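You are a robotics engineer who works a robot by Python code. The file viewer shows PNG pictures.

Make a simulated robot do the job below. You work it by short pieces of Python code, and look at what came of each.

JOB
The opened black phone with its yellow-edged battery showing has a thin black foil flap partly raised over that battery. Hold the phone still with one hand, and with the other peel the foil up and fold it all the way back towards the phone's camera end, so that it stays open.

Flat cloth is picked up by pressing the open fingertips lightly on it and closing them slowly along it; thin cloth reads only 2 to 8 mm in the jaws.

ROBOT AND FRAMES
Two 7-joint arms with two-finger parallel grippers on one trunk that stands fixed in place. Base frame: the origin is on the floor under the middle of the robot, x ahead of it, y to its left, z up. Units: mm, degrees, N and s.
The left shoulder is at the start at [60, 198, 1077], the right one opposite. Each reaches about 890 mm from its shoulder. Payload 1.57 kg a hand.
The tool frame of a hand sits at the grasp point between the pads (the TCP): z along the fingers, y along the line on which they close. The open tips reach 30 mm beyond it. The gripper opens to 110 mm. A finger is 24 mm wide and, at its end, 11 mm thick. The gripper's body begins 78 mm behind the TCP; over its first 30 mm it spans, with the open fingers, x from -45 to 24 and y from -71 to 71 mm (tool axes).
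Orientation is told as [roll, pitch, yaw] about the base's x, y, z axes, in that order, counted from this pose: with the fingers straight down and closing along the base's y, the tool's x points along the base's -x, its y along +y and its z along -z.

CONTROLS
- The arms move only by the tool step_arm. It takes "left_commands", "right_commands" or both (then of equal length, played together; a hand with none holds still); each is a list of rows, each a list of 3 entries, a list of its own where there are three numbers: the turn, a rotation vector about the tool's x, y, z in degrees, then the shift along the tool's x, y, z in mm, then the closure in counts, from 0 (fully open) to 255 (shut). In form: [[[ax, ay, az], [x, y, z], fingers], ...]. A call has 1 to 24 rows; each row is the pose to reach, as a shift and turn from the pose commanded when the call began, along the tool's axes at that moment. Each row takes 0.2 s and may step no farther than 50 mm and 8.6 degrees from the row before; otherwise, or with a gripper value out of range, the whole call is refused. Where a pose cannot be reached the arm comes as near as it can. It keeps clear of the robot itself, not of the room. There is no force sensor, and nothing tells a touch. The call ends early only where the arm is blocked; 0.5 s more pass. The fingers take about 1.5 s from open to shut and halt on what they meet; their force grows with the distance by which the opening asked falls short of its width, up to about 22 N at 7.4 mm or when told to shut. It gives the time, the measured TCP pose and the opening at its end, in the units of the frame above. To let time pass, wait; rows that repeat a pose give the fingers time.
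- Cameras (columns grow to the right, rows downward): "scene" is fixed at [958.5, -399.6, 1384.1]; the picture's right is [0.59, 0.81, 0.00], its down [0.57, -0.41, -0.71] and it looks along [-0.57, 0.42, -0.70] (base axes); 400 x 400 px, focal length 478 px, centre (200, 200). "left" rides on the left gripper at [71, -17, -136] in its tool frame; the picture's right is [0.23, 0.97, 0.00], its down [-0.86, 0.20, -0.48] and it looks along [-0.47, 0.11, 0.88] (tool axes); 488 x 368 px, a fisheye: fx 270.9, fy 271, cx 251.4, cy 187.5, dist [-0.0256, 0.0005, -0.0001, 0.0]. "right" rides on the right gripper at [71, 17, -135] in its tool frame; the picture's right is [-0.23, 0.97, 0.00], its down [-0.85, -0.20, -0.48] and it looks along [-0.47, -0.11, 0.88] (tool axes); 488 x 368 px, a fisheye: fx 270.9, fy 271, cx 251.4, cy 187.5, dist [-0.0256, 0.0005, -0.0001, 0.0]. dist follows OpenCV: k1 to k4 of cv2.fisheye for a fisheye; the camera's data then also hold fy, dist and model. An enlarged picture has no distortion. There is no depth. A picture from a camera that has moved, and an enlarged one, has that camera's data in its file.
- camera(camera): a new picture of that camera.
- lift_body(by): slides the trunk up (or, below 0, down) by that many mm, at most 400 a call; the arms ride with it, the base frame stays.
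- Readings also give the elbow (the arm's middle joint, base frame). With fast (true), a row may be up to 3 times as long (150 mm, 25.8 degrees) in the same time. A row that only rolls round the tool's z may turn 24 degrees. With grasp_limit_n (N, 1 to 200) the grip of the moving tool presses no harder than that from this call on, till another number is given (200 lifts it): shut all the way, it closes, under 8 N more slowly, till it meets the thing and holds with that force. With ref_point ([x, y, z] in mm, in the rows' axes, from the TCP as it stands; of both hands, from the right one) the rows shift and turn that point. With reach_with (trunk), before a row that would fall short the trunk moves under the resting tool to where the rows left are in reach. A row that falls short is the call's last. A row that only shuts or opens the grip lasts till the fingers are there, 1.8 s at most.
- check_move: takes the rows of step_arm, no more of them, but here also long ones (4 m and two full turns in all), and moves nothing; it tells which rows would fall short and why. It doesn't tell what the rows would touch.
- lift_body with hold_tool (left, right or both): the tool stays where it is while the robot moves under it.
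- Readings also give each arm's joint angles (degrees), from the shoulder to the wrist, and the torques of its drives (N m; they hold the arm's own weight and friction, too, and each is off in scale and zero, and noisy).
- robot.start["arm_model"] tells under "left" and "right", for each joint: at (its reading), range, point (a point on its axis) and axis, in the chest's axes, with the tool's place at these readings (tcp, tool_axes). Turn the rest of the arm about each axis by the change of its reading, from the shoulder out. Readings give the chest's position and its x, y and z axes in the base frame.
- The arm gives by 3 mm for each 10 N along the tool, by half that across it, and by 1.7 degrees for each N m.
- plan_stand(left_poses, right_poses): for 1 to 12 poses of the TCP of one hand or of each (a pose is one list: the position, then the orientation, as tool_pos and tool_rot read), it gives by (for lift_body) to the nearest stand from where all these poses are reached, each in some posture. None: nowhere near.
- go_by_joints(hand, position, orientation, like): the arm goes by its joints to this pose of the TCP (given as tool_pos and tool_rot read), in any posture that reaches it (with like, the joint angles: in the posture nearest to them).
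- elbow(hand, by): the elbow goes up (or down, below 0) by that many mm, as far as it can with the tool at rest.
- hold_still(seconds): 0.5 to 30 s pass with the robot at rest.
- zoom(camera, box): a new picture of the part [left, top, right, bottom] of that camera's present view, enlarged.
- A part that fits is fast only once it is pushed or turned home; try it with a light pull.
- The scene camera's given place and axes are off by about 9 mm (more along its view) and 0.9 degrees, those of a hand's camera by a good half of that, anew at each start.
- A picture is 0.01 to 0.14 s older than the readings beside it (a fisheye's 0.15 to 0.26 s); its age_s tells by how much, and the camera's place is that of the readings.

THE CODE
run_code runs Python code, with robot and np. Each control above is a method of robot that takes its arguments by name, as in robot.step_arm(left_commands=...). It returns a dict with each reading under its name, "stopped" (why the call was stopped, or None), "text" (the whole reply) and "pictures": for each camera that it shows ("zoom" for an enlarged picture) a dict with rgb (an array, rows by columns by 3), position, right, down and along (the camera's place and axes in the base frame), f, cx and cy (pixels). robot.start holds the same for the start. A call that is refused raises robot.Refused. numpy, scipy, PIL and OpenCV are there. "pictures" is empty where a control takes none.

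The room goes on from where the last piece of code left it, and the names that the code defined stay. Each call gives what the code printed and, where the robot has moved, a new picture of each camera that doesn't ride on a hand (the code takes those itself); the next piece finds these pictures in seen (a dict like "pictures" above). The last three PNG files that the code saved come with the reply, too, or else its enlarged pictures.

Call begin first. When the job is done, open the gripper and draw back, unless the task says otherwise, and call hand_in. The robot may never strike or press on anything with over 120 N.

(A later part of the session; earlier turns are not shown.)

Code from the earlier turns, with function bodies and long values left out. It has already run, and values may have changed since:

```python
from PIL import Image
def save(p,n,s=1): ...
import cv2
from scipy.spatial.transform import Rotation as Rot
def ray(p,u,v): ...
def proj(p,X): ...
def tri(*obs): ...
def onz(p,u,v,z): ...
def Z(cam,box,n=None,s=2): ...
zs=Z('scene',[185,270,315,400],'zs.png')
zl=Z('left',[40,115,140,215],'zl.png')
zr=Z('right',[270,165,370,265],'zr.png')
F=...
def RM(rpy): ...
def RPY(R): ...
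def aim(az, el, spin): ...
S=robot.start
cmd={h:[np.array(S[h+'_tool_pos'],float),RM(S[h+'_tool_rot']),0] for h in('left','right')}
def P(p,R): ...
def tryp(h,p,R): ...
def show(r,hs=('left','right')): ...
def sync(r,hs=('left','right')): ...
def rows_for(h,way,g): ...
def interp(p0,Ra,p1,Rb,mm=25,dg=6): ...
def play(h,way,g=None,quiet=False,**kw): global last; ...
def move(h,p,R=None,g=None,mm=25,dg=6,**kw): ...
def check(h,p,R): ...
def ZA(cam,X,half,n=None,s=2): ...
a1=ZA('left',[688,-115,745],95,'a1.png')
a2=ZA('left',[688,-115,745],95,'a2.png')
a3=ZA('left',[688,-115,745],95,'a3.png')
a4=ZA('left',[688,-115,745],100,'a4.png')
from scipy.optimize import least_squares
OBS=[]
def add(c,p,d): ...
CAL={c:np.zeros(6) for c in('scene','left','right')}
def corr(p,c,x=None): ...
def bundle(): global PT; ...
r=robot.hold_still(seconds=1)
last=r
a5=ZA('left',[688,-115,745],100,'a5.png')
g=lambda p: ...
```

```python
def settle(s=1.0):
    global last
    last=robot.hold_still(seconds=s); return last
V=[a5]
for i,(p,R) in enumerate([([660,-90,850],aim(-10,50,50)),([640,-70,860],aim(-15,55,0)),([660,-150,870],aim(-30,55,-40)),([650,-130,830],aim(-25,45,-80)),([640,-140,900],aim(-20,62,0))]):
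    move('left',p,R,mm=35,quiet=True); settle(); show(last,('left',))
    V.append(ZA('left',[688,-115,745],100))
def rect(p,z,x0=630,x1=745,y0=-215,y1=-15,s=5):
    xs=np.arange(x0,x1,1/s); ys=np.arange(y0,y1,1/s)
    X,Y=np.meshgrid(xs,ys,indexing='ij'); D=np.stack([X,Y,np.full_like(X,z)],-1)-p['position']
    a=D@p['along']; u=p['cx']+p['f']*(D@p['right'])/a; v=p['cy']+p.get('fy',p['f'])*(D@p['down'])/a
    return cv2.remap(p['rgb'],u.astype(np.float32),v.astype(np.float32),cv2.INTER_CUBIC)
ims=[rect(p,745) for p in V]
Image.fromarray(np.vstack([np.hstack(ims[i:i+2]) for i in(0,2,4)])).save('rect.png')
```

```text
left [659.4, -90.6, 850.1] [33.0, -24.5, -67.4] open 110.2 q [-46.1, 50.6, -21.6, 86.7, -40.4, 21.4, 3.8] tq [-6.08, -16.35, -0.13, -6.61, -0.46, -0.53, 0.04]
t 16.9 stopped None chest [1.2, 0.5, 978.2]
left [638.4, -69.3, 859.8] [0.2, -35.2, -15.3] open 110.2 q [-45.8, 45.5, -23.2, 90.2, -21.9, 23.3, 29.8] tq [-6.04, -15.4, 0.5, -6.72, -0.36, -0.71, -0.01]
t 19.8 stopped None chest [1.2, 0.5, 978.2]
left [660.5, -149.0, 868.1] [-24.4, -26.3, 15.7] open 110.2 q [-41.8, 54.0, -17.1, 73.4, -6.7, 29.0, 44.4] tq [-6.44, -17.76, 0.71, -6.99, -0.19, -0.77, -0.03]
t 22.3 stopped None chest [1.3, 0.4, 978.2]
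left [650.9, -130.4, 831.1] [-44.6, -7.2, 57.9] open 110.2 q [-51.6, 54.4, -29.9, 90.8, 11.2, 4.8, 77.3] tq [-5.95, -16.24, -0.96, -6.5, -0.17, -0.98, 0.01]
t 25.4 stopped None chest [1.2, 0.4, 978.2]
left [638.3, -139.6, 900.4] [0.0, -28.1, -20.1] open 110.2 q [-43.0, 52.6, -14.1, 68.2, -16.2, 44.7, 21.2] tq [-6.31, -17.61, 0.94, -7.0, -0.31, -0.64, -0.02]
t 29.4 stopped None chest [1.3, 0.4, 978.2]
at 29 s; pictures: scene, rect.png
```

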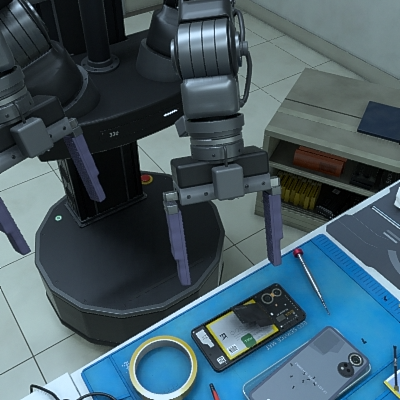

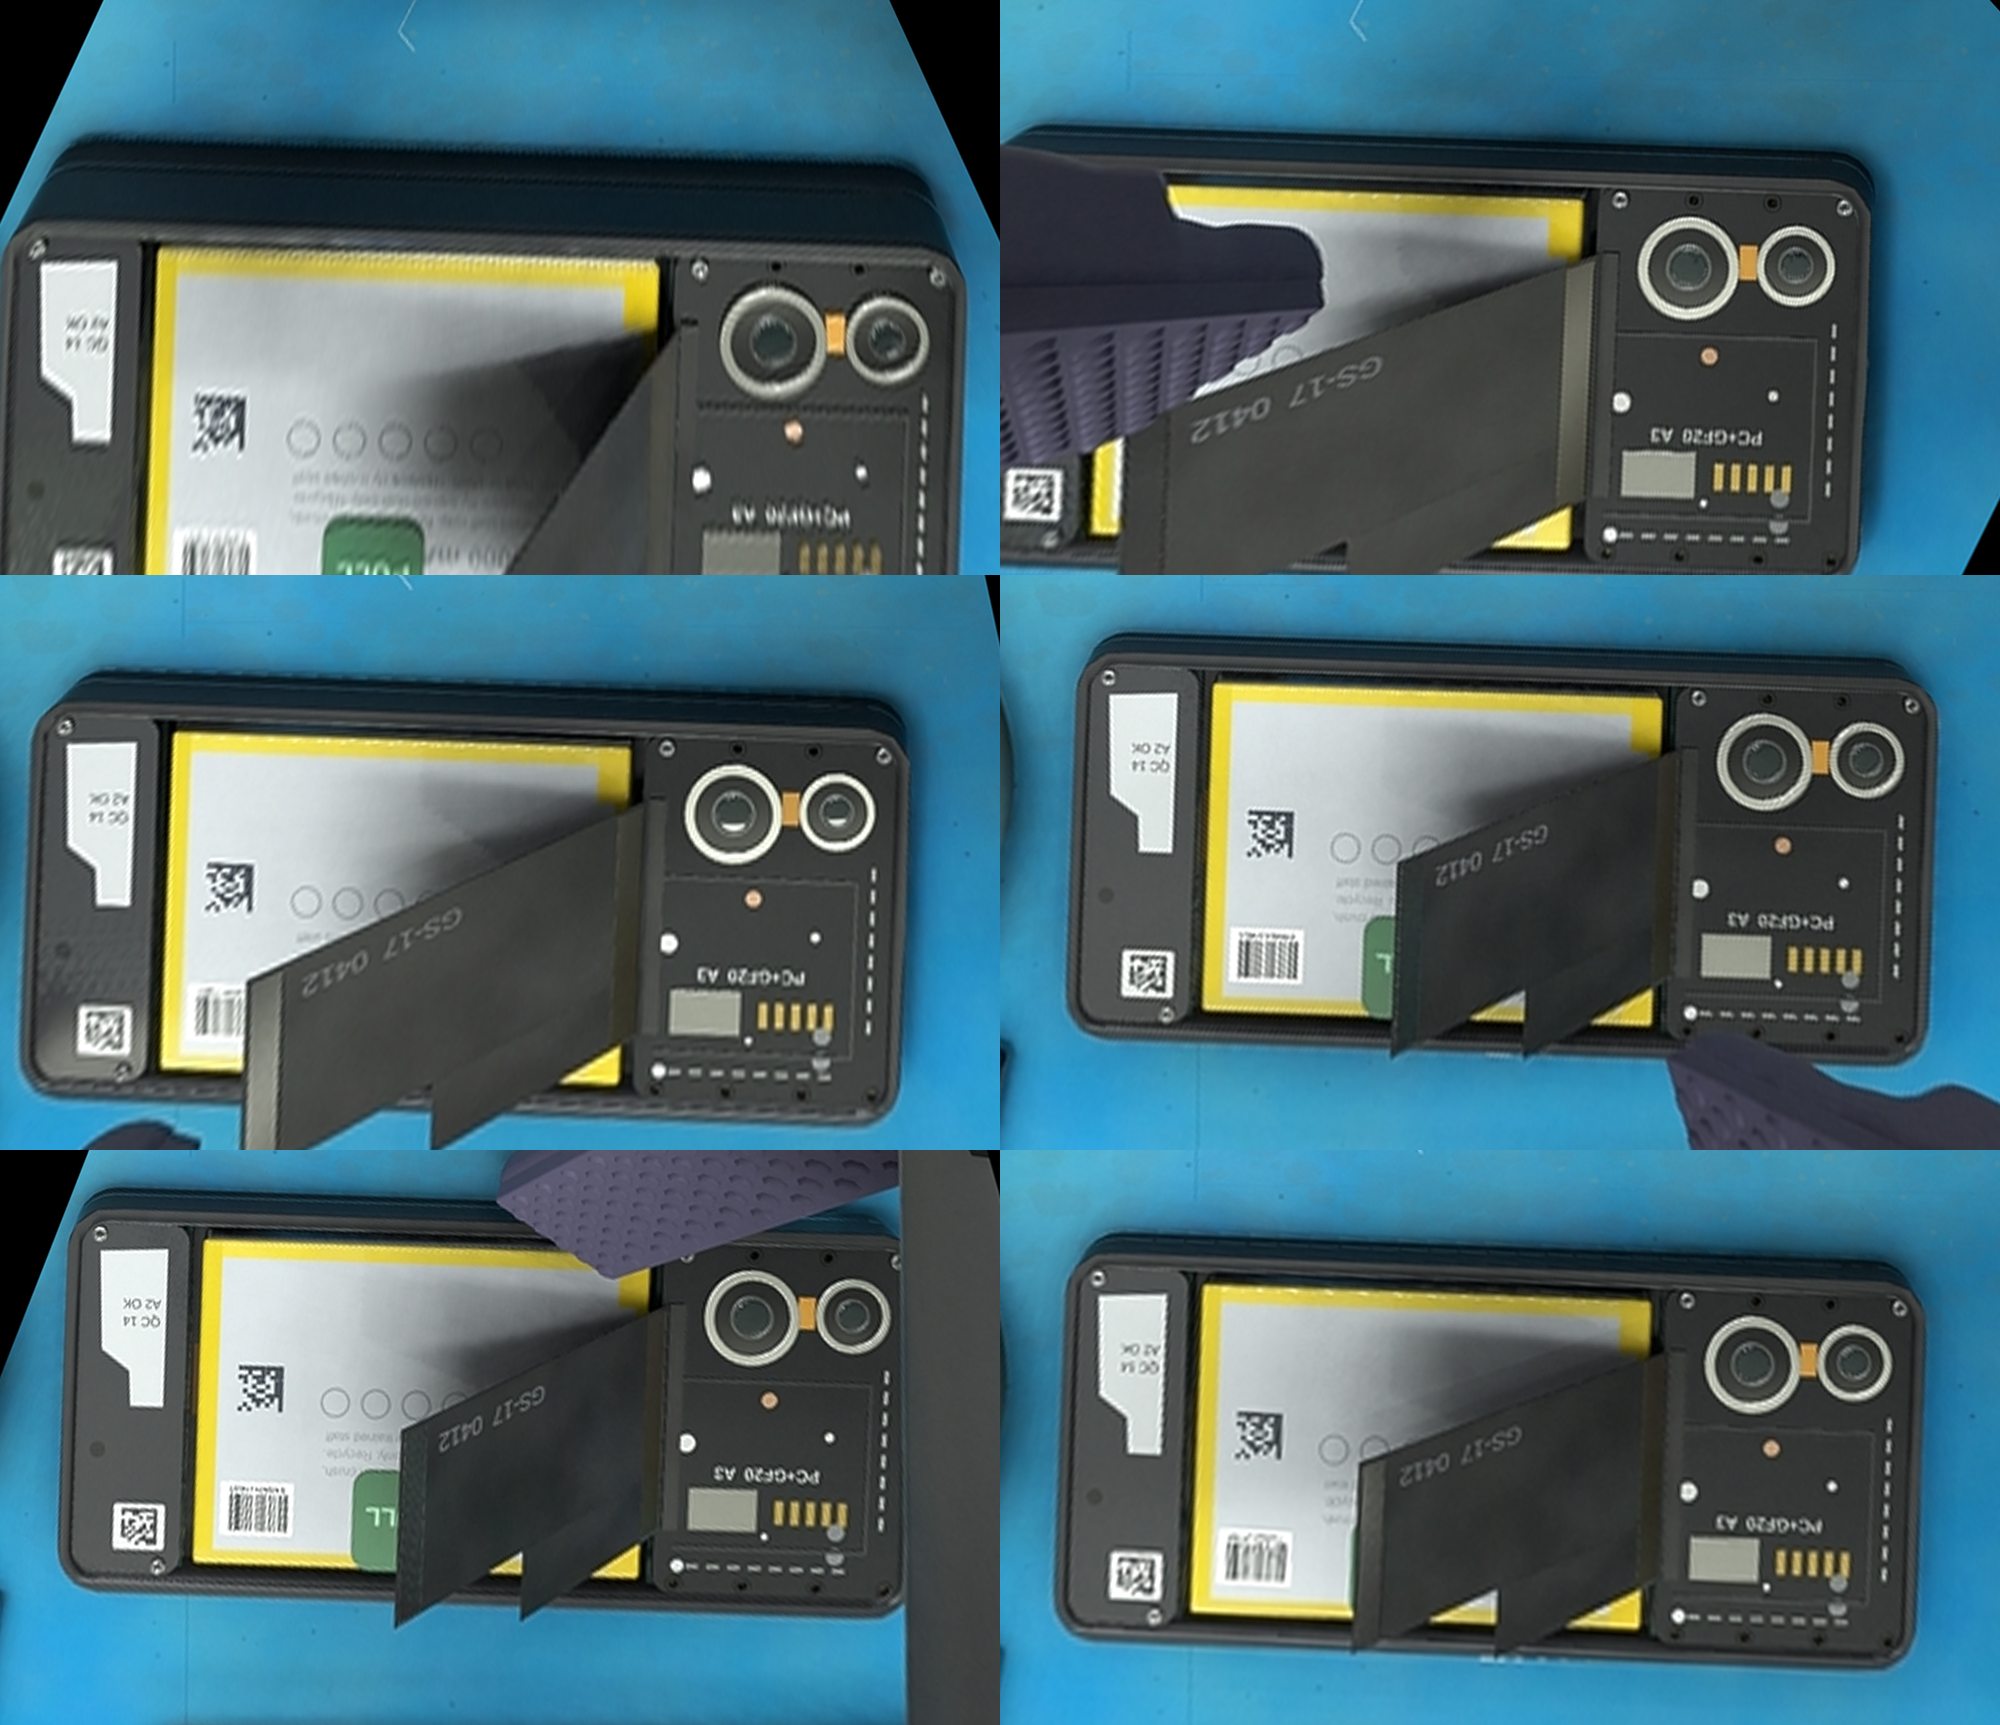

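```python
OBS=[]
for k,o in F.items():
    for c,p,q in zip(('scene','left','right'),(zs,zl,zr),o):
        if q: OBS.append((c,p,k,*q))
def addr(i,d):
    p=V[i]; ox=1000*(i%2); oy=575*(i//2)
    for k,(u,v) in d.items():
        X=[630+(v-oy)/5,-215+(u-ox)/5,745]; OBS.append(('left',p,k,*(proj(p,X)*2)))
addr(0,dict(screwBN=(38,249),screwMN=(700,269),screwTN=(937,275),whitedot=(702,479),orange=(794,431),w3=(861,471),batBN=(159,250),mark=(399,33),qr=(219,425)))
add('left',V[0],dict(tipN=(315,719),tipF=(335,765),screwBF=(198,634),white2=(615,697)))
addr(1,dict(screwMN=(1620,200),screwTN=(1844,207),whitedot=(1621,402),orange=(1709,356),w3=(1773,396),white2=(1610,535),screwBF=(1051,539),mark=(1351,21),hingeN=(1596,257),hingeF=(1585,499),notch_in=(1346,542)))
addr(2,dict(screwBN=(65,726),screwMN=(667,748),screwTN=(883,755),whitedot=(669,943),orange=(753,899),w3=(815,937),white2=(658,1071),screwBF=(122,1072),batBN=(174,732),batBF=(161,1069),tipN=(247,981),notch_in=(431,1085),qr=(229,887),hingeN=(643,800)))
addr(3,dict(screwBN=(1108,678),screwMN=(1698,698),screwTN=(1912,705),whitedot=(1700,888),orange=(1783,845),w3=(1844,883),white2=(1690,1013),screwBF=(1166,1014),batBN=(1214,684),batBF=(1203,1010),tipN=(1396,863),tipF=(1391,1058),notch_in=(1526,985),notch_out=(1524,1059),qr=(1270,834),hingeN=(1680,751)))
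addr(4,dict(screwBN=(100,1234),whitedot=(687,1443),orange=(769,1400),w3=(829,1437),white2=(677,1565),screwBF=(157,1566),batBN=(205,1240),batBF=(194,1562),tipN=(402,1430),tipF=(395,1628),notch_in=(523,1552),notch_out=(521,1621),qr=(260,1389),hingeN=(668,1306),hingeF=(661,1528)))
addr(5,dict(screwBN=(1098,1278),screwMN=(1687,1300),screwTN=(1900,1308),whitedot=(1688,1491),orange=(1771,1448),w3=(1832,1486),white2=(1678,1616),screwBF=(1154,1616),batBN=(1204,1286),batBF=(1191,1612),tipN=(1359,1464),tipF=(1352,1653),notch_in=(1497,1589),notch_out=(1495,1657),qr=(1259,1435),hingeN=(1667,1352)))
def bundle():
    global PT,VN
    names=sorted({o[2] for o in OBS})
    X0=[tri(*[(o[1],o[3]/2,o[4]/2) for o in OBS if o[2]==n])[0] for n in names]
    cams=['scene','left','right']; views=[]
    for o in OBS:
        if not any(o[1] is v[1] for v in views): views.append((o[0],o[1]))
    vi=[[o[1] is v[1] for v in views].index(True) for o in OBS]; nv=len(views); off=18+6*nv
    def res(x):
        out=[]
        qs=[corr(p,c,x[6*cams.index(c):6*cams.index(c)+6]+x[18+6*k:24+6*k]) for k,(c,p) in enumerate(views)]
        for k,(c,p,n,u,v) in zip(vi,OBS):
            j=names.index(n); out+=list((proj(qs[k],x[off+3*j:off+3+3*j])*2-[u,v])/1.2)
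        for i,s in enumerate((1,.55,.55)):
            out+=list(x[6*i:6*i+3]/(6*s))+list(x[6*i+3:6*i+6]/(0.55*s))
        for k in range(nv): out+=list(x[18+6*k:21+6*k]/0.5)+list(x[21+6*k:24+6*k]/0.12)
        return np.array(out)
    s=least_squares(res,np.r_[np.zeros(off),np.ravel(X0)])
    for i,c in enumerate(cams): CAL[c]=s.x[6*i:6*i+6]; print(c,CAL[c].round(2))
    VN=s.x[18:off].reshape(-1,6); print(VN.round(2))
    PT={n:s.x[off+3*j:off+3+3*j] for j,n in enumerate(names)}
    C=np.linalg.inv(s.jac.T@s.jac); sd=np.sqrt(np.diag(C))
    for j,n in enumerate(names): print(n,PT[n].round(1),sd[off+3*j:off+3+3*j].round(1))
    e=res(s.x)[:2*len(OBS)].reshape(-1,2)*1.2; print('rms px',np.sqrt((e**2).mean()),[(OBS[i][0],OBS[i][2],e[i].round(1)) for i in np.where(np.abs(e).max(1)>4)[0]])
bundle()
```

```text
scene [-9.74 -5.42 19.78  0.39 -0.51 -0.89]
left [-4.82  0.04 -2.55  0.4  -0.64  0.12]
right [ 2.75  2.77  1.82 -0.   -0.21 -0.27]
[[-0.07 -0.04  0.14  0.02 -0.02 -0.04]
 [ 0.23  0.09 -0.14 -0.01  0.03  0.05]
 [ 0.06  0.06  0.04 -0.   -0.03 -0.04]
 [-0.06  0.06  0.09  0.07 -0.06  0.  ]
 [-0.31 -0.21 -0.6   0.11 -0.05 -0.02]
 [-0.16  0.12  0.16 -0.02  0.01 -0.02]
 [ 0.01  0.05  0.54 -0.05 -0.08  0.03]
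 [ 0.07 -0.39 -0.01  0.08 -0.03  0.01]
 [ 0.11  0.29 -0.09 -0.12  0.07 -0.03]]
batBF [ 706.8 -180.   760.2] [1.  0.6 1.1]
batBN [ 644.5 -176.9  760.6] [1.  0.6 1.1]
hingeF [698.8 -91.8 762.3] [1.1 0.6 1.2]
hingeN [656.7 -91.  762.4] [1.  0.6 1.1]
lens1 [659.8 -73.4 760.8] [1.  0.6 1.1]
lens2 [659.5 -54.3 761.2] [1.  0.6 1.1]
mark [ 619.2 -138.6  754. ] [1.  0.6 1.1]
notch_in [ 687.  -121.7  778.7] [1.  0.6 1. ]
notch_out [ 699.7 -122.3  777.8] [1.  0.6 1. ]
orange [676.1 -70.2 760.4] [1.  0.6 1.1]
qr [ 672.8 -166.8  760.9] [1.  0.6 1.1]
screwBF [ 706.6 -186.8  760.9] [1.  0.6 1.1]
screwBN [ 643.  -196.8  761.1] [1.  0.6 1.1]
screwMN [647.9 -85.8 761. ] [0.9 0.6 1.1]
screwTN [649.7 -45.9 760.9] [0.9 0.6 1.1]
tipF [ 685.9 -144.9  792.2] [1.  0.6 1. ]
tipN [ 655.1 -143.5  792. ] [0.9 0.6 1. ]
w3 [683.4 -59.  760.3] [1.  0.6 1.1]
white2 [707.4 -88.1 760.6] [1.  0.6 1.1]
whitedot [684.1 -85.9 760.5] [1.  0.6 1.1]
rms px 1.3887153199341393 [('left', 'hingeN', array([10.7, -0.1])), ('right', 'hingeN', array([10.1, -3.7])), ('left', 'hingeN', array([-4.2,  4.8])), ('left', 'hingeN', array([-4.1,  2.1])), ('left', 'hingeN', array([-4.2,  0.4]))]
at 29 s; pictures: none, as the robot has not moved
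```

```python
for sp in (90,-90):
    R=aim(-12,30,sp); print('L spin',sp,'x',R[:,0].round(2),'y',R[:,1].round(2))
    R=aim(40,60,sp); print('R spin',sp,'x',R[:,0].round(2),'y',R[:,1].round(2))
R=aim(-12,30,-90)
for sp in (90,-90):
    R=aim(40,60,sp); print(sp,check('right',np.array([674,-191,800])-30*R[:,2],R))
    R=aim(-12,30,sp); up=R[:,1]*np.sign(R[2,1]); print(sp,check('left',np.array([640,-140,800])-30*R[:,2]+66*up,R))
z=Z('scene',[160,200,300,340],'z.png')
l=robot.camera(camera='left')['pictures']['left']
Rt=RM(last['left_tool_rot']); pt=np.array(last['left_tool_pos'])
def overlay(p,c,pts,n,s=2,col=(255,0,0)):
    q=corr(p,c); im=np.array(Image.fromarray(p['rgb']).resize((p['rgb'].shape[1]*s,p['rgb'].shape[0]*s),Image.LANCZOS))
    for X in pts:
        u,v=(proj(q,X)+0.0)*s; cv2.circle(im,(int(round(u)),int(round(v))),3,col,1)
    Image.fromarray(im).save(n)
fp=[pt+Rt@np.array([x,sg*y,zz]) for sg in(1,-1) for x in(-12,12) for y in(55,66) for zz in(30,10)]
f1=Z('left',[110,110,230,230]); overlay(f1,'left',fp,'f1.png')
f2=Z('left',[310,140,430,260]); overlay(f2,'left',fp,'f2.png')
```

```text
L spin 90 x [ 0.21  0.98 -0.  ] y [ 0.49 -0.1   0.87]
R spin 90 x [-0.64  0.77 -0.  ] y [0.66 0.56 0.5 ]
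L spin -90 x [-0.21 -0.98 -0.  ] y [-0.49  0.1  -0.87]
R spin -90 x [ 0.64 -0.77 -0.  ] y [-0.66 -0.56 -0.5 ]
90 every row is in reach
90 every row is in reach
-90 every row is in reach
-90 every row is in reach
at 29 s; pictures: scene, z.png, f1.png, f2.png
```

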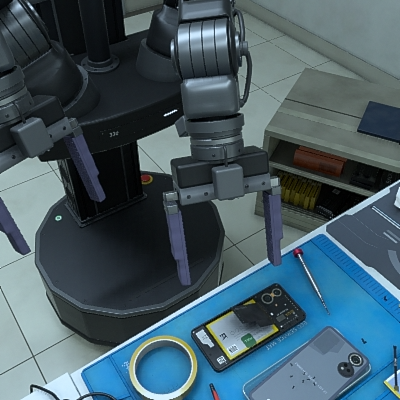

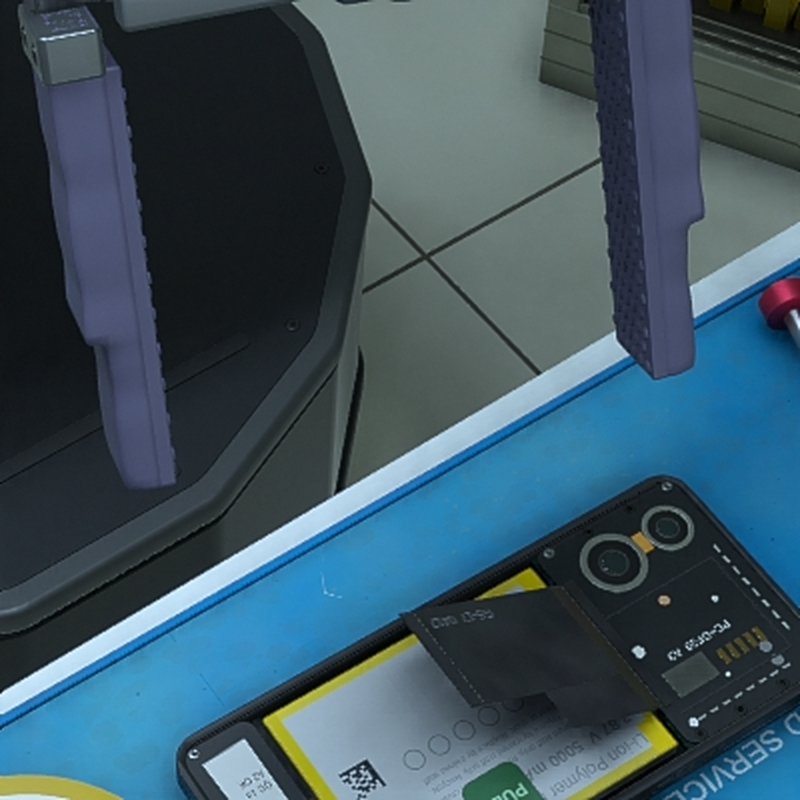

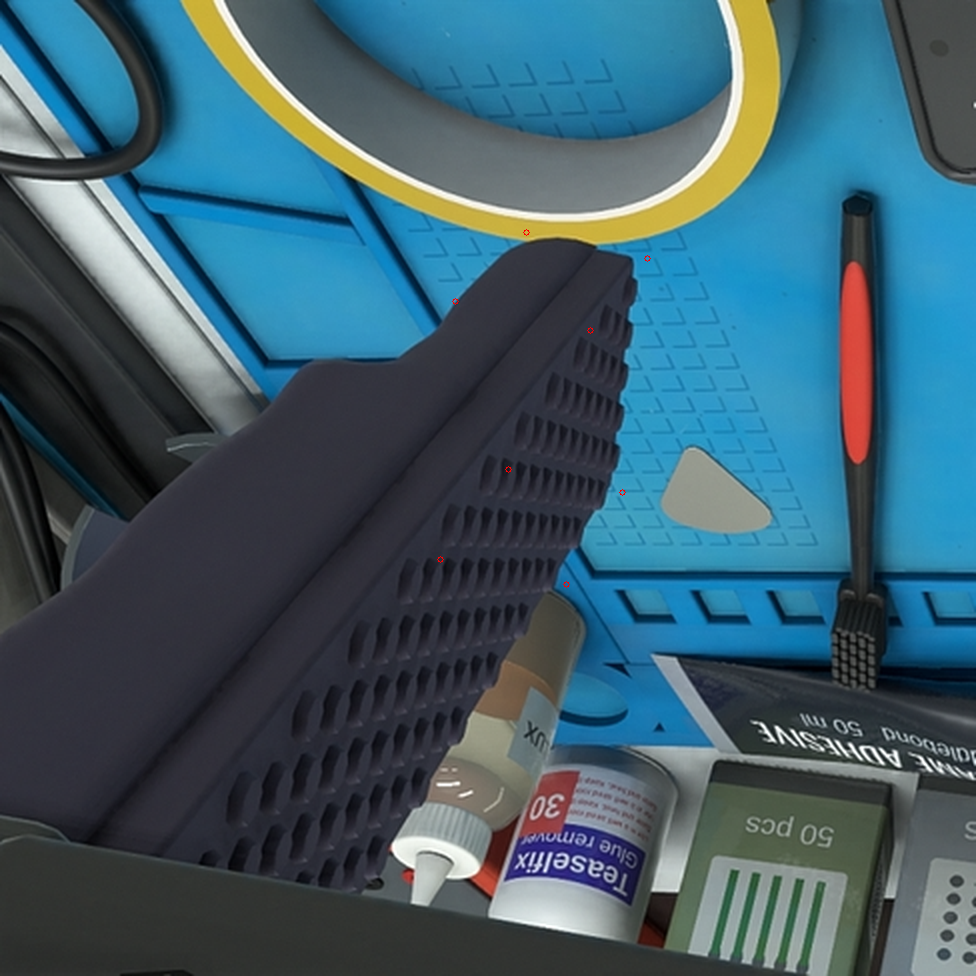

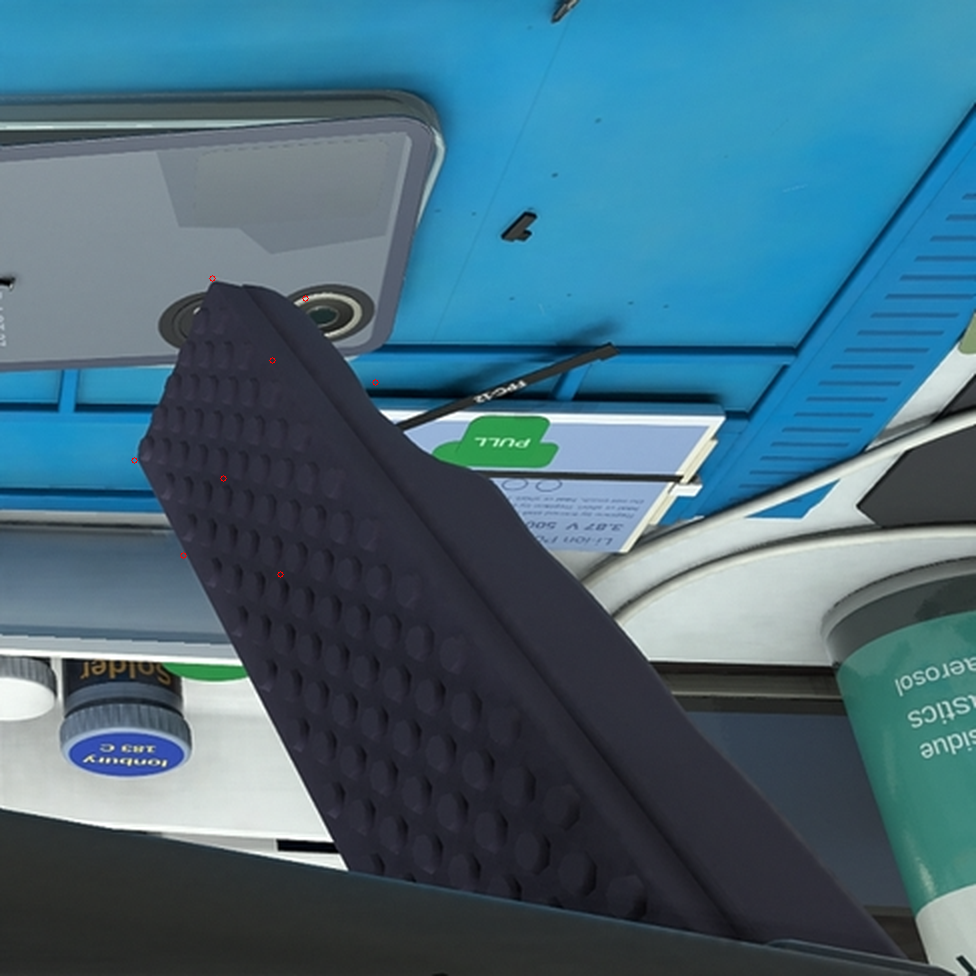

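```python
from scipy.spatial import cKDTree
def boxpts(x,y,z,d=7):
    g=[np.linspace(a,b,max(2,int((b-a)/d)+1)) for a,b in(x,y,z)]
    G=np.stack(np.meshgrid(*g,indexing='ij'),-1); m=np.ones(G.shape[:3],bool); m[1:-1,1:-1,1:-1]=False
    return G[m]
def handpts(h,op):
    s=-17 if h=='left' else 17; o=op/2
    return np.vstack([boxpts((-12,12),(o,o+11),(0,30),4),boxpts((-12,12),(-o-11,-o),(0,30),4),boxpts((-12,12),(o,o+17),(-78,0)),boxpts((-12,12),(-o-17,-o),(-78,0)),
      boxpts((-45,24),(-71,71),(-108,-78)),boxpts((-48,35),(-75,75),(-150,-108)),boxpts((-45,45),(-45,45),(-290,-150)),boxpts((30,98),(s-28,s+28),(-175,-120))])
HL=handpts('left',110); HR=handpts('right',0)
def rpose(az,el,sp,c=(672,-190.5,761)):
    R=aim(az,el,sp)
    # centre of the lowest tip edge
    cands=[np.array(v,float) for v in([12,0,30],[-12,0,30],[0,11,30],[0,-11,30])]
    e=min(cands,key=lambda v:(R@v)[2]); return np.array(c)-R@e,R
def lpose(az,el,c): # c: centre of the lower finger's outer tip edge
    R=aim(az,el,90); return np.array(c,float)-R@np.array([0,-66,30]),R
for laz in(-12,-25):
  for (az,el,sp) in[(45,60,-90),(65,55,-90),(65,50,-90),(80,50,-90),(65,55,0),(80,50,0),(80,55,0),(90,55,0),(80,55,90),(90,55,90),(60,55,90)]:
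    pr,Rr=rpose(az,el,sp); W=pr+HR@Rr.T; T=cKDTree(W); ds=[]
    for c in([662,-143,765],[672,-135,785]):
        pl,Rl=lpose(laz,28,c); ds.append(T.query(pl+HL@Rl.T)[0].min())
    body=W[HR[:,2]<-77]
    print(laz,(az,el,sp),np.round(ds),'low body',body[body[:,2].argmin()].round(),check('right',pr,Rr)[:70] if laz==-12 else '')
l=robot.camera(camera='left')['pictures']['left']; save(l,'l.png',2)
```

```text
-12 (45, 60, -90) [1. 3.] low body [ 565. -234.  825.] every row is in reach
-12 (65, 55, -90) [ 5. 13.] low body [ 584. -272.  815.] every row is in reach
-12 (65, 50, -90) [12. 22.] low body [ 582. -276.  805.] every row is in reach
-12 (80, 50, -90) [16. 28.] low body [ 608. -296.  805.] every row is in reach
-12 (65, 55, 0) [ 5. 12.] low body [ 616. -337.  835.] every row is in reach
-12 (80, 50, 0) [15. 26.] low body [ 655. -352.  821.] every row is in reach
-12 (80, 55, 0) [13. 25.] low body [ 656. -347.  835.] every row is in reach
-12 (90, 55, 0) [15. 26.] low body [ 683. -347.  835.] every row is in reach
-12 (80, 55, 90) [15. 27.] low body [ 697. -308.  815.] every row is in reach
-12 (90, 55, 90) [17. 28.] low body [ 717. -302.  815.] every row is in reach
-12 (60, 55, 90) [ 5. 14.] low body [ 655. -309.  815.] every row is in reach
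-25 (45, 60, -90) [2. 6.] low body [ 565. -234.  825.] 
-25 (65, 55, -90) [15. 26.] low body [ 584. -272.  815.] 
-25 (65, 50, -90) [16. 26.] low body [ 582. -276.  805.] 
-25 (80, 50, -90) [16. 28.] low body [ 608. -296.  805.] 
-25 (65, 55, 0) [15. 25.] low body [ 616. -337.  835.] 
-25 (80, 50, 0) [15. 26.] low body [ 655. -352.  821.] 
-25 (80, 55, 0) [14. 26.] low body [ 656. -347.  835.] 
-25 (90, 55, 0) [15. 27.] low body [ 683. -347.  835.] 
-25 (80, 55, 90) [15. 22.] low body [ 697. -308.  815.] 
-25 (90, 55, 90) [13. 15.] low body [ 717. -302.  815.] 
-25 (60, 55, 90) [16. 26.] low body [ 655. -309.  815.]
at 29 s; pictures: scene, l.png
```

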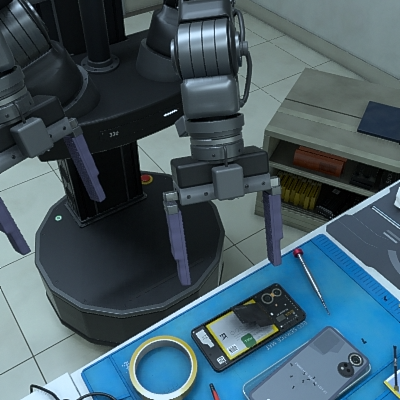

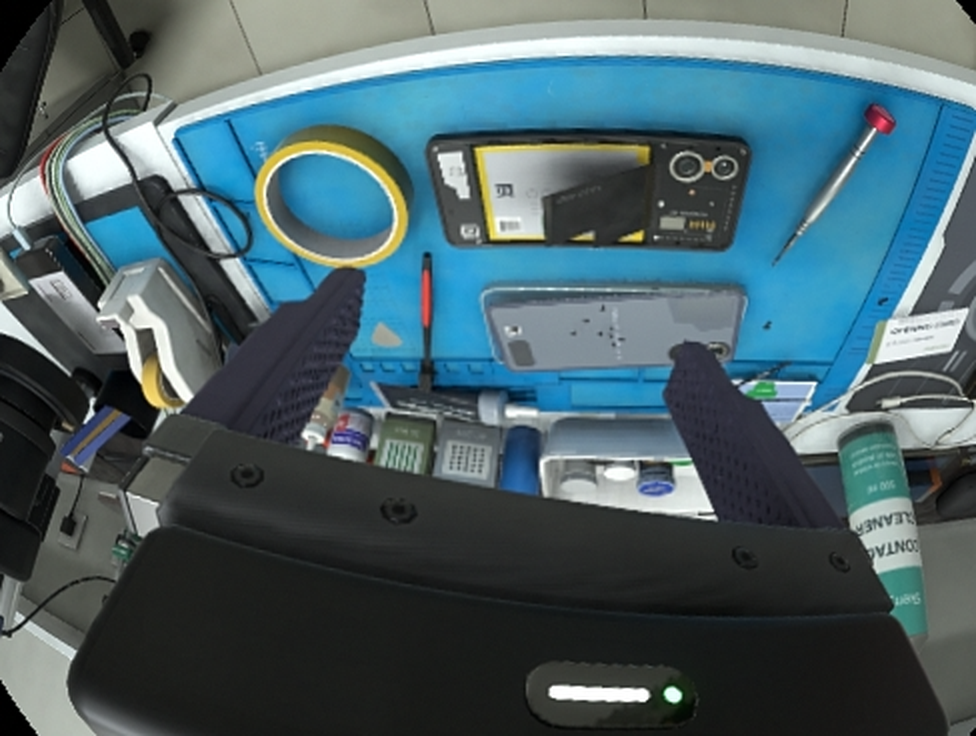

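```python
pl,Rl=lpose(-20,28,[610,-70,830])
print(check('left',pl,Rl))
move('left',pl,Rl,mm=30)
pr,Rr=rpose(80,55,-90)
print(check('right',pr+[0,-10,110],Rr))
move('right',pr+[0,-10,110],Rr,g=255,mm=30)
settle(); 
rr=robot.camera(camera='right')['pictures']['right']; save(rr,'r.png',2)
ll=robot.camera(camera='left')['pictures']['left']; save(ll,'l.png',2)
b1=ZA('right',[675,-140,761],100,'b1.png')
```

```text
every row is in reach
left [612.4, -71.7, 902.1] [62.3, 0.5, -110.1] open 110.2 q [-88.9, 78.1, -78.2, 116.2, -40.8, -34.9, -2.1] tq [-4.04, -12.41, -7.33, -3.61, 0.54, 0.02, 0.05]
t 33.0 stopped None chest [1.4, -0.9, 977.1]
  err [-1.8 -0.2 -0.3] [ 0.37 -0.45 -0.1 ]
every row is in reach
right [668.6, -208.0, 904.4] [-35.0, 0.0, 170.0] open 0.0 q [22.4, 50.5, 30.2, 50.1, -8.1, 78.3, -173.0] tq [-6.04, -18.13, 4.85, -5.18, 0.69, -0.25, -0.02]
t 39.7 stopped None chest [3.0, -1.0, 976.0]
  err [-2.   0.6  2.5] [ 0. -0.  0.]
at 41 s; pictures: scene, r.png, l.png, b1.png
```

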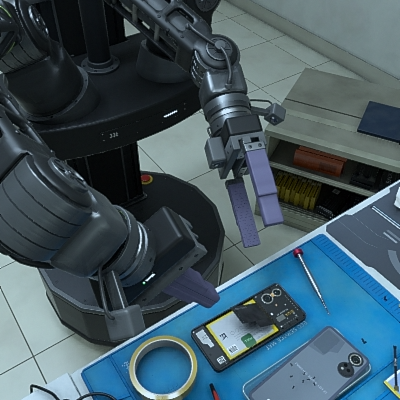

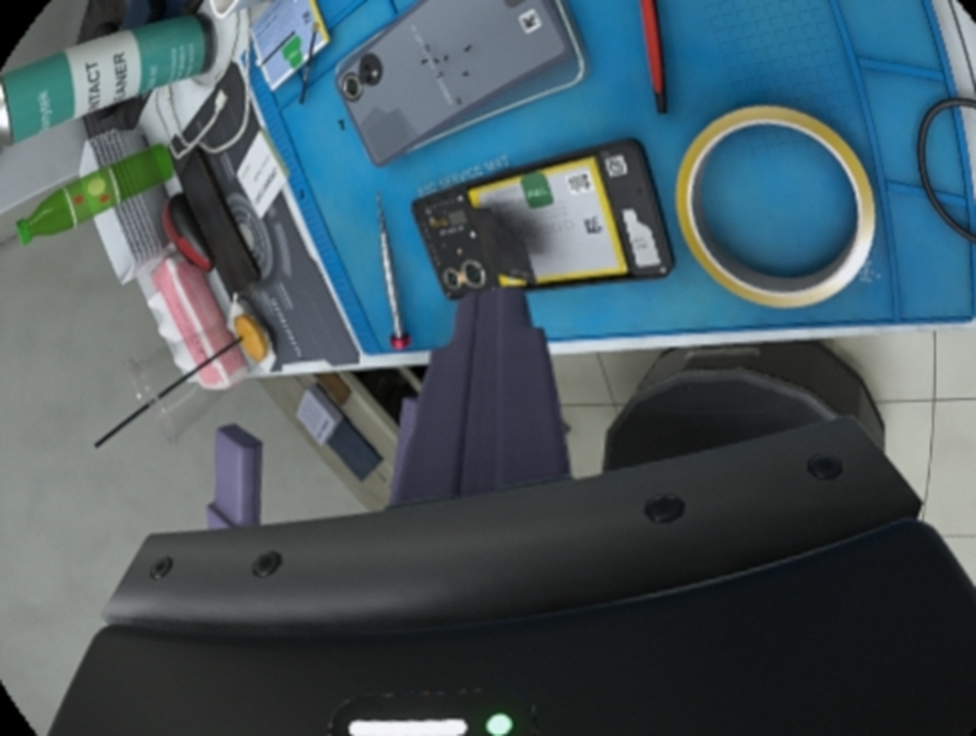

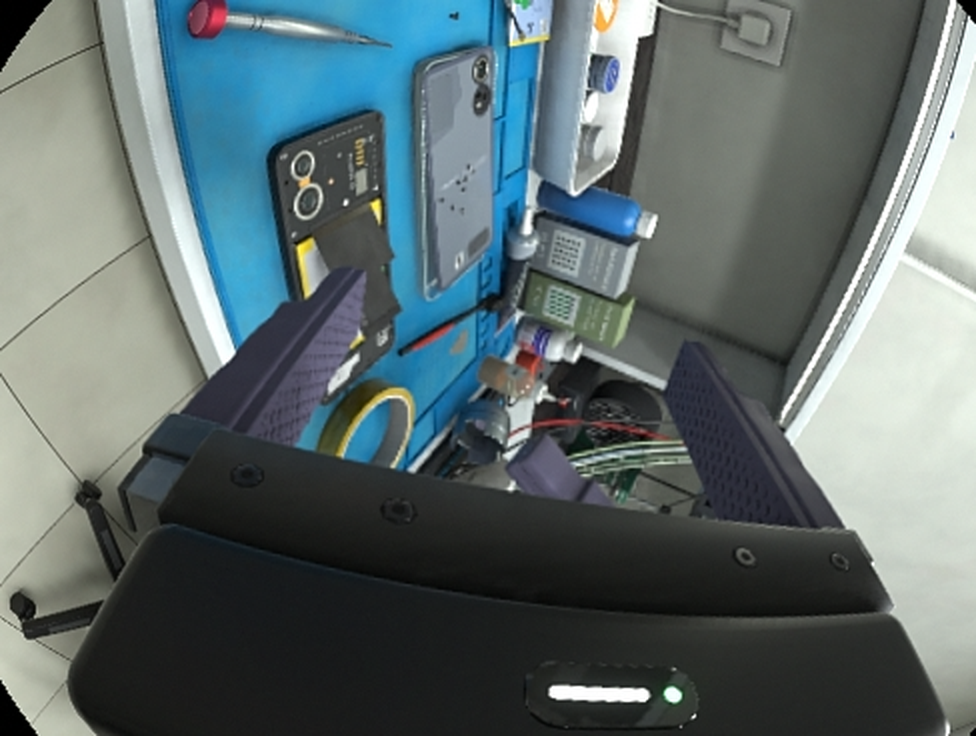

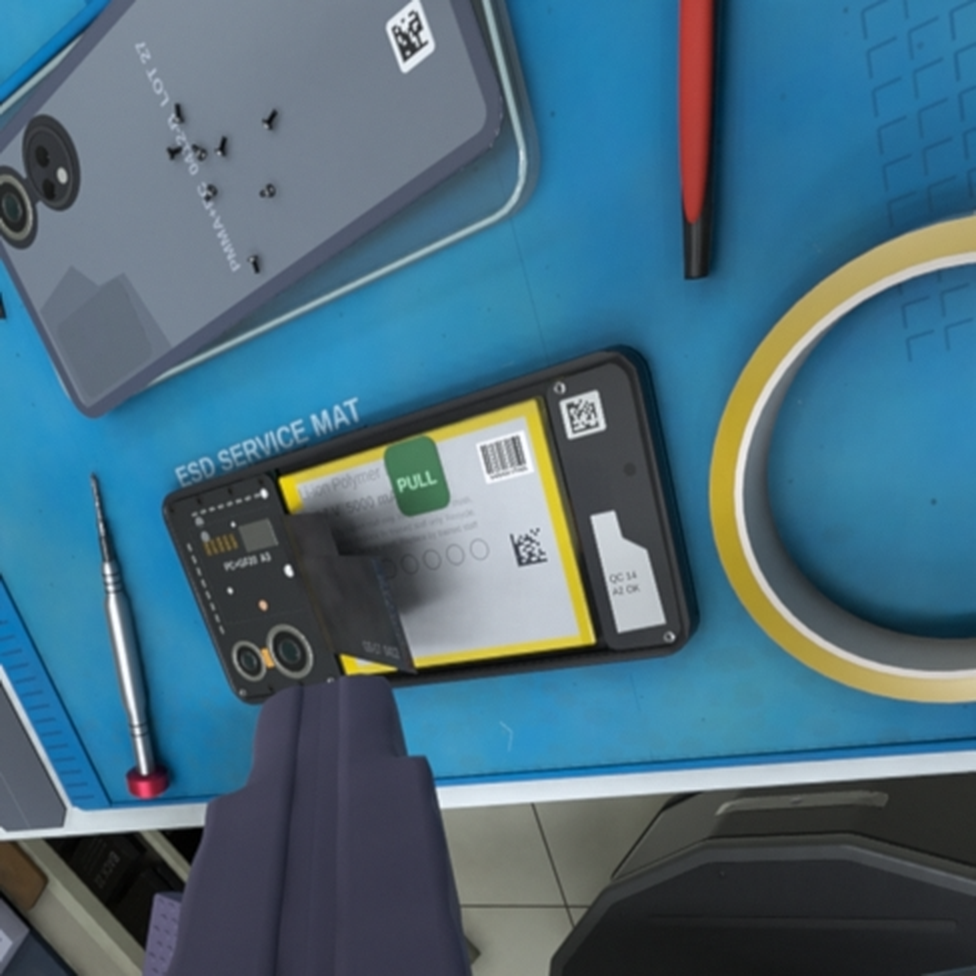

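```python
pr,Rr=rpose(70,55,-90,c=(673,-190,761))
print(check('right',pr,Rr))
move('right',pr+[0,-3,60],Rr,mm=20,quiet=True)
move('right',pr+[0,0,25],Rr,mm=15,quiet=True)
settle(); show(last)
def tips(h,r=None):
    r=r or last; R=RM(r[h+'_tool_rot']); p=np.array(r[h+'_tool_pos']); o=max(r[h+'_opening'],0)/2
    return [p+R@np.array([x,sg*y,30]) for sg in(1,-1) for y in(o,o+11) for x in(-12,12)]
print(np.round(tips('right'),1))
b2=ZA('right',[675,-150,761],100); overlay(b2,'right',list(PT.values())+tips('right'),'b2.png')
z=Z('scene',[185,270,315,400]); overlay(z,'scene',list(PT.values())+tips('right'),'z.png')
```

```text
every row is in reach
left [612.5, -71.8, 901.7] [62.2, 0.2, -110.0] open 110.2 q [-89.1, 77.9, -78.2, 116.3, -41.0, -34.7, -1.9] tq [-4.28, -11.87, -7.19, -3.19, 0.46, -0.11, -0.01]
right [667.5, -195.6, 817.8] [-35.0, 0.2, 159.9] open 0.0 q [26.7, 49.2, 28.3, 67.8, -7.6, 57.1, -167.6] tq [-5.98, -17.33, 5.6, -5.01, 0.56, -0.3, -0.05]
t 44.1 stopped None chest [3.0, -1.0, 976.0]
[[ 662.2 -175.3  793.2]
 [ 684.8 -183.6  793.3]
 [ 659.1 -183.8  786.9]
 [ 681.7 -192.1  787. ]
 [ 662.2 -175.3  793.2]
 [ 684.8 -183.6  793.3]
 [ 665.3 -166.9  799.5]
 [ 687.8 -175.1  799.6]]
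at 44 s; pictures: scene, b2.png, z.png
```

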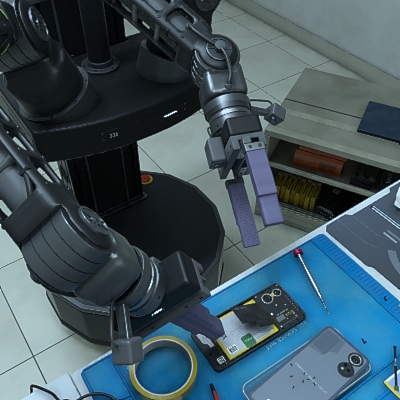

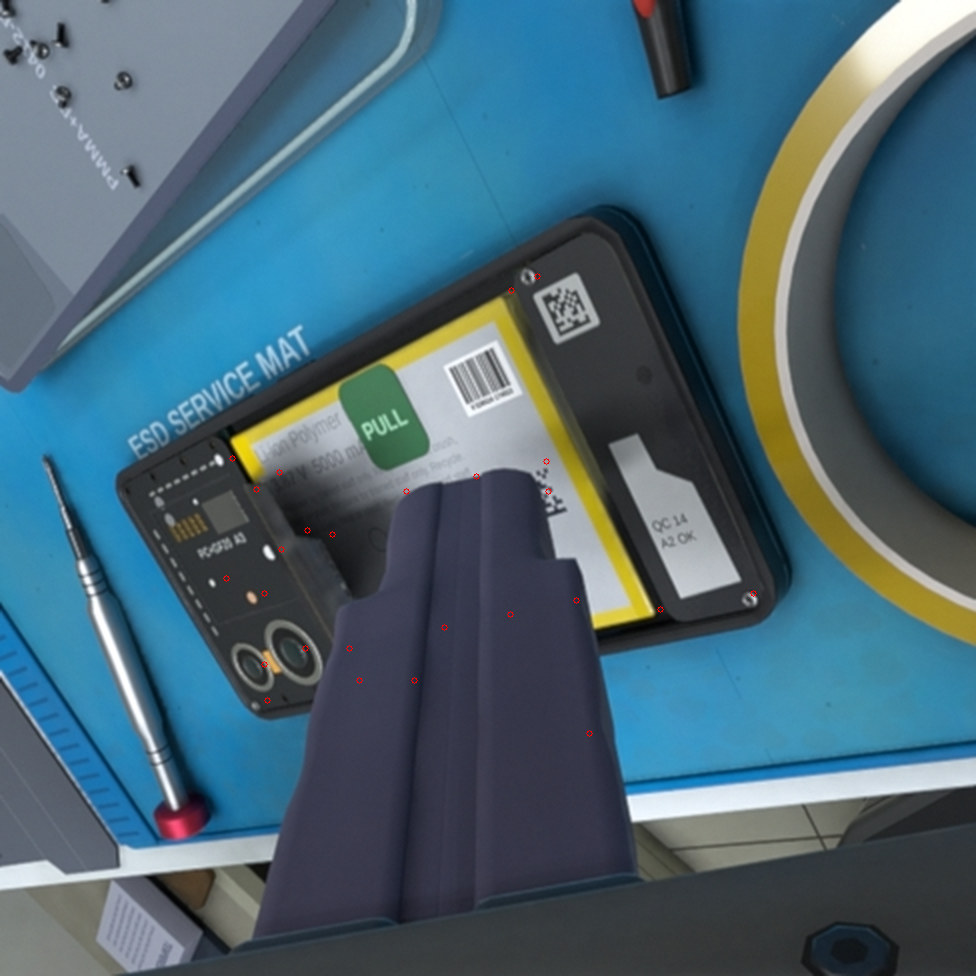

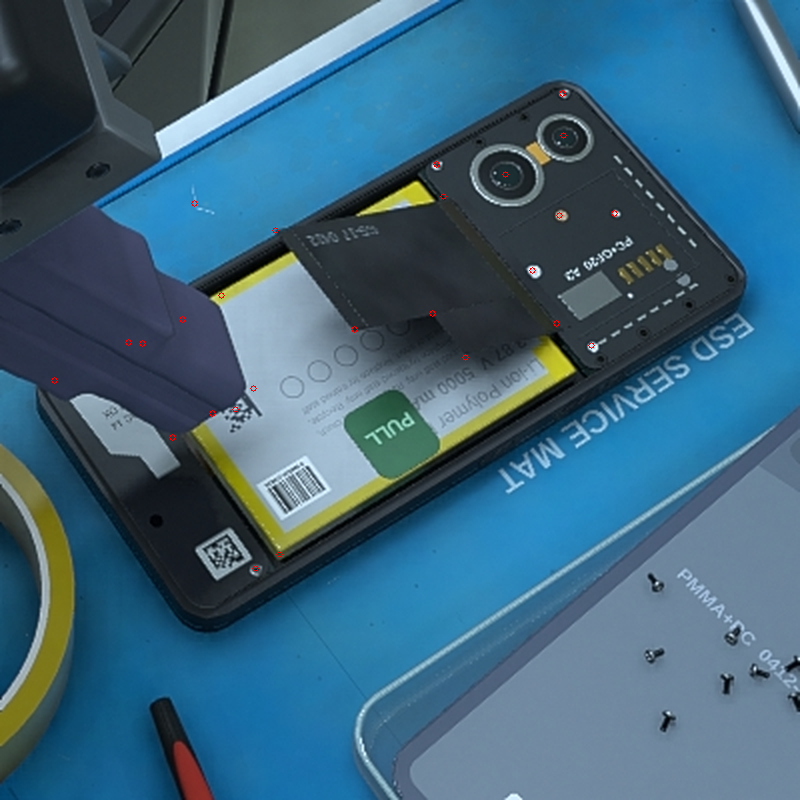

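```python
def edge(r=None):
    t=np.array(tips('right',r)); return t[2:4].mean(0)
base=pr+[2.6,-3,0]
for dz in (12,6,3,1.5,0,-1.5):
    move('right',base+[0,0,dz],mm=6,quiet=True); settle(0.6)
    print(dz,edge().round(1),(np.array(last['right_tool_pos'])-cmd['right'][0]).round(1),last['right_joint torques'],last['chest position'])
b3=ZA('right',[675,-170,761],70,'b3.png')
z=Z('scene',[185,270,315,400],'z.png')
```

```text
12 [ 673.9 -191.7  776. ] [-1.8  1.3  3. ] [-6.15, -17.53, 5.61, -4.93, 0.53, -0.3, -0.05] [3.0, -1.0, 976.0]
6 [ 674.2 -191.9  769.2] [-1.5  1.1  2.2] [-6.18, -17.59, 5.62, -5.06, 0.53, -0.25, -0.04] [3.0, -1.0, 976.0]
3 [ 674.4 -192.6  765.7] [-1.3  0.4  1.7] [-6.03, -17.75, 5.67, -5.04, 0.54, -0.27, -0.04] [3.0, -1.0, 976.0]
1.5 [ 675.9 -193.2  763.5] [ 0.2 -0.2  1. ] [-6.17, -17.7, 5.61, -4.98, 0.54, -0.28, -0.04] [3.0, -1.0, 976.0]
0 [ 675.4 -192.2  762.6] [-0.3  0.8  1.6] [-6.06, -17.47, 5.7, -4.94, 0.52, -0.28, -0.03] [3.0, -1.0, 976.0]
-1.5 [ 673.7 -191.6  761.2] [-2.   1.4  1.7] [-6.06, -17.4, 5.78, -5.01, 0.55, -0.28, -0.04] [3.0, -1.0, 976.0]
at 51 s; pictures: scene, b3.png, z.png
```

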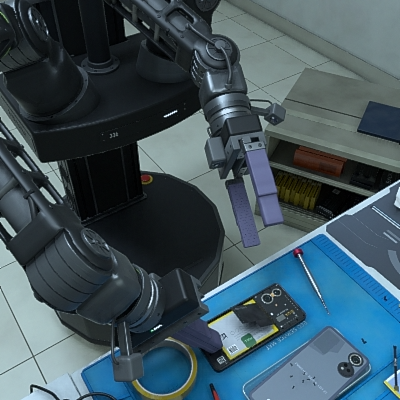

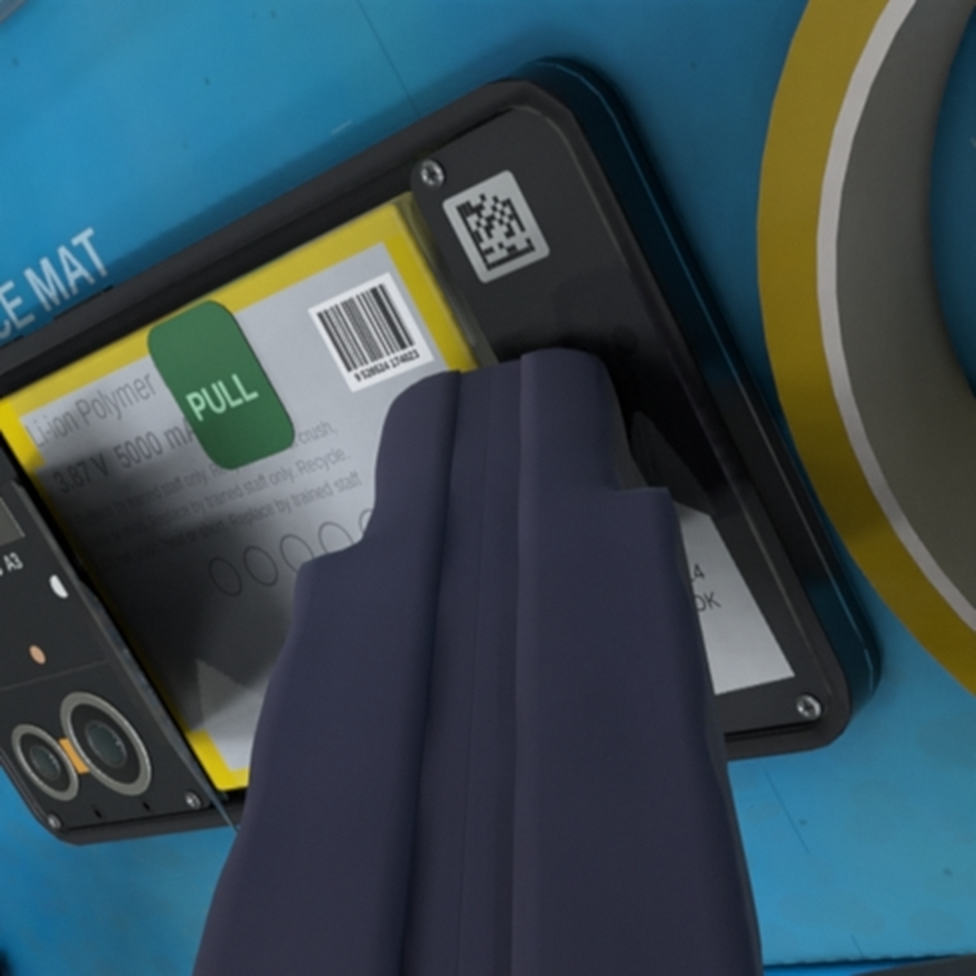

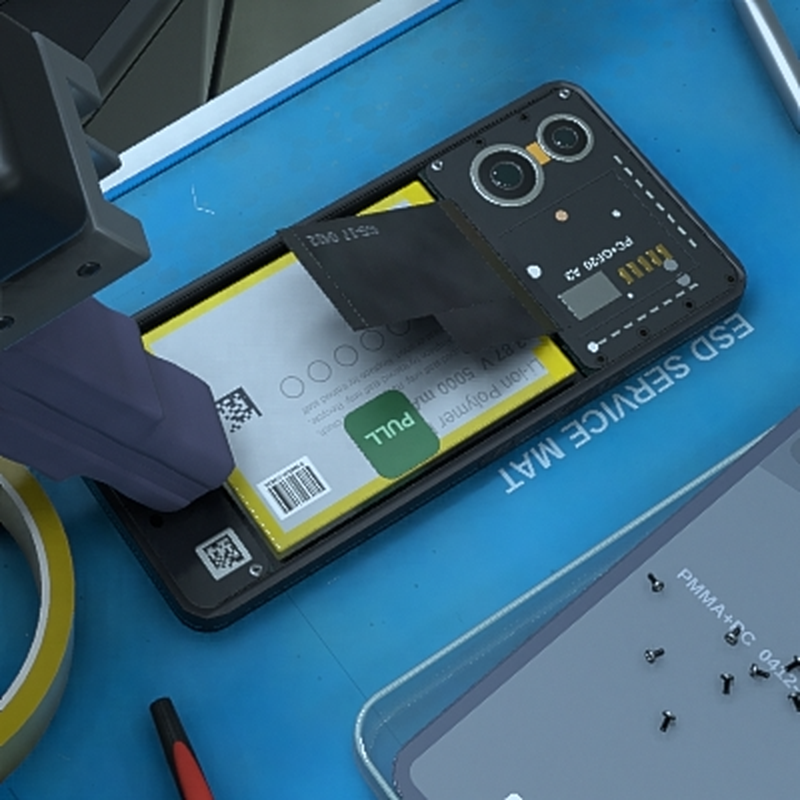

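```python
dz=-1.5
for i in range(6):
    dz-=1.2
    move('right',base+[0,0,dz],mm=6,quiet=True); settle(0.6)
    tq=last['right_joint torques']
    print(round(dz,1),edge().round(1),(np.array(last['right_tool_pos'])-cmd['right'][0]).round(1),tq,last['chest position'])
    if tq[1]>-17.55+2.6: break
b3=ZA('right',[675,-170,761],70,'b3.png')
z=Z('scene',[185,270,315,400],'z.png')
```

```text
-2.7 [ 676.2 -191.9  760.8] [0.5 1.1 2.5] [-6.01, -17.61, 5.73, -4.92, 0.52, -0.27, -0.05] [3.0, -1.0, 976.0]
-3.9 [ 676.3 -192.   760.3] [0.6 1.  3.2] [-5.19, -16.62, 4.78, -4.76, 0.2, -0.28, -0.07] [2.8, -0.9, 976.0]
-5.1 [ 675.  -191.3  758.9] [-0.7  1.7  3. ] [-4.88, -15.66, 3.89, -4.45, -0.08, -0.34, -0.03] [2.6, -0.9, 976.0]
-6.3 [ 675.1 -191.2  758.8] [-0.6  1.8  4.1] [-4.6, -15.85, 4.02, -3.93, -0.05, -0.48, -0.11] [2.5, -0.9, 976.0]
-7.5 [ 675.1 -191.2  758.4] [-0.6  1.7  4.9] [-4.28, -13.96, 3.05, -3.76, -0.43, -0.41, -0.07] [0.9, -1.1, 975.8]
at 56 s; pictures: scene, b3.png, z.png
```

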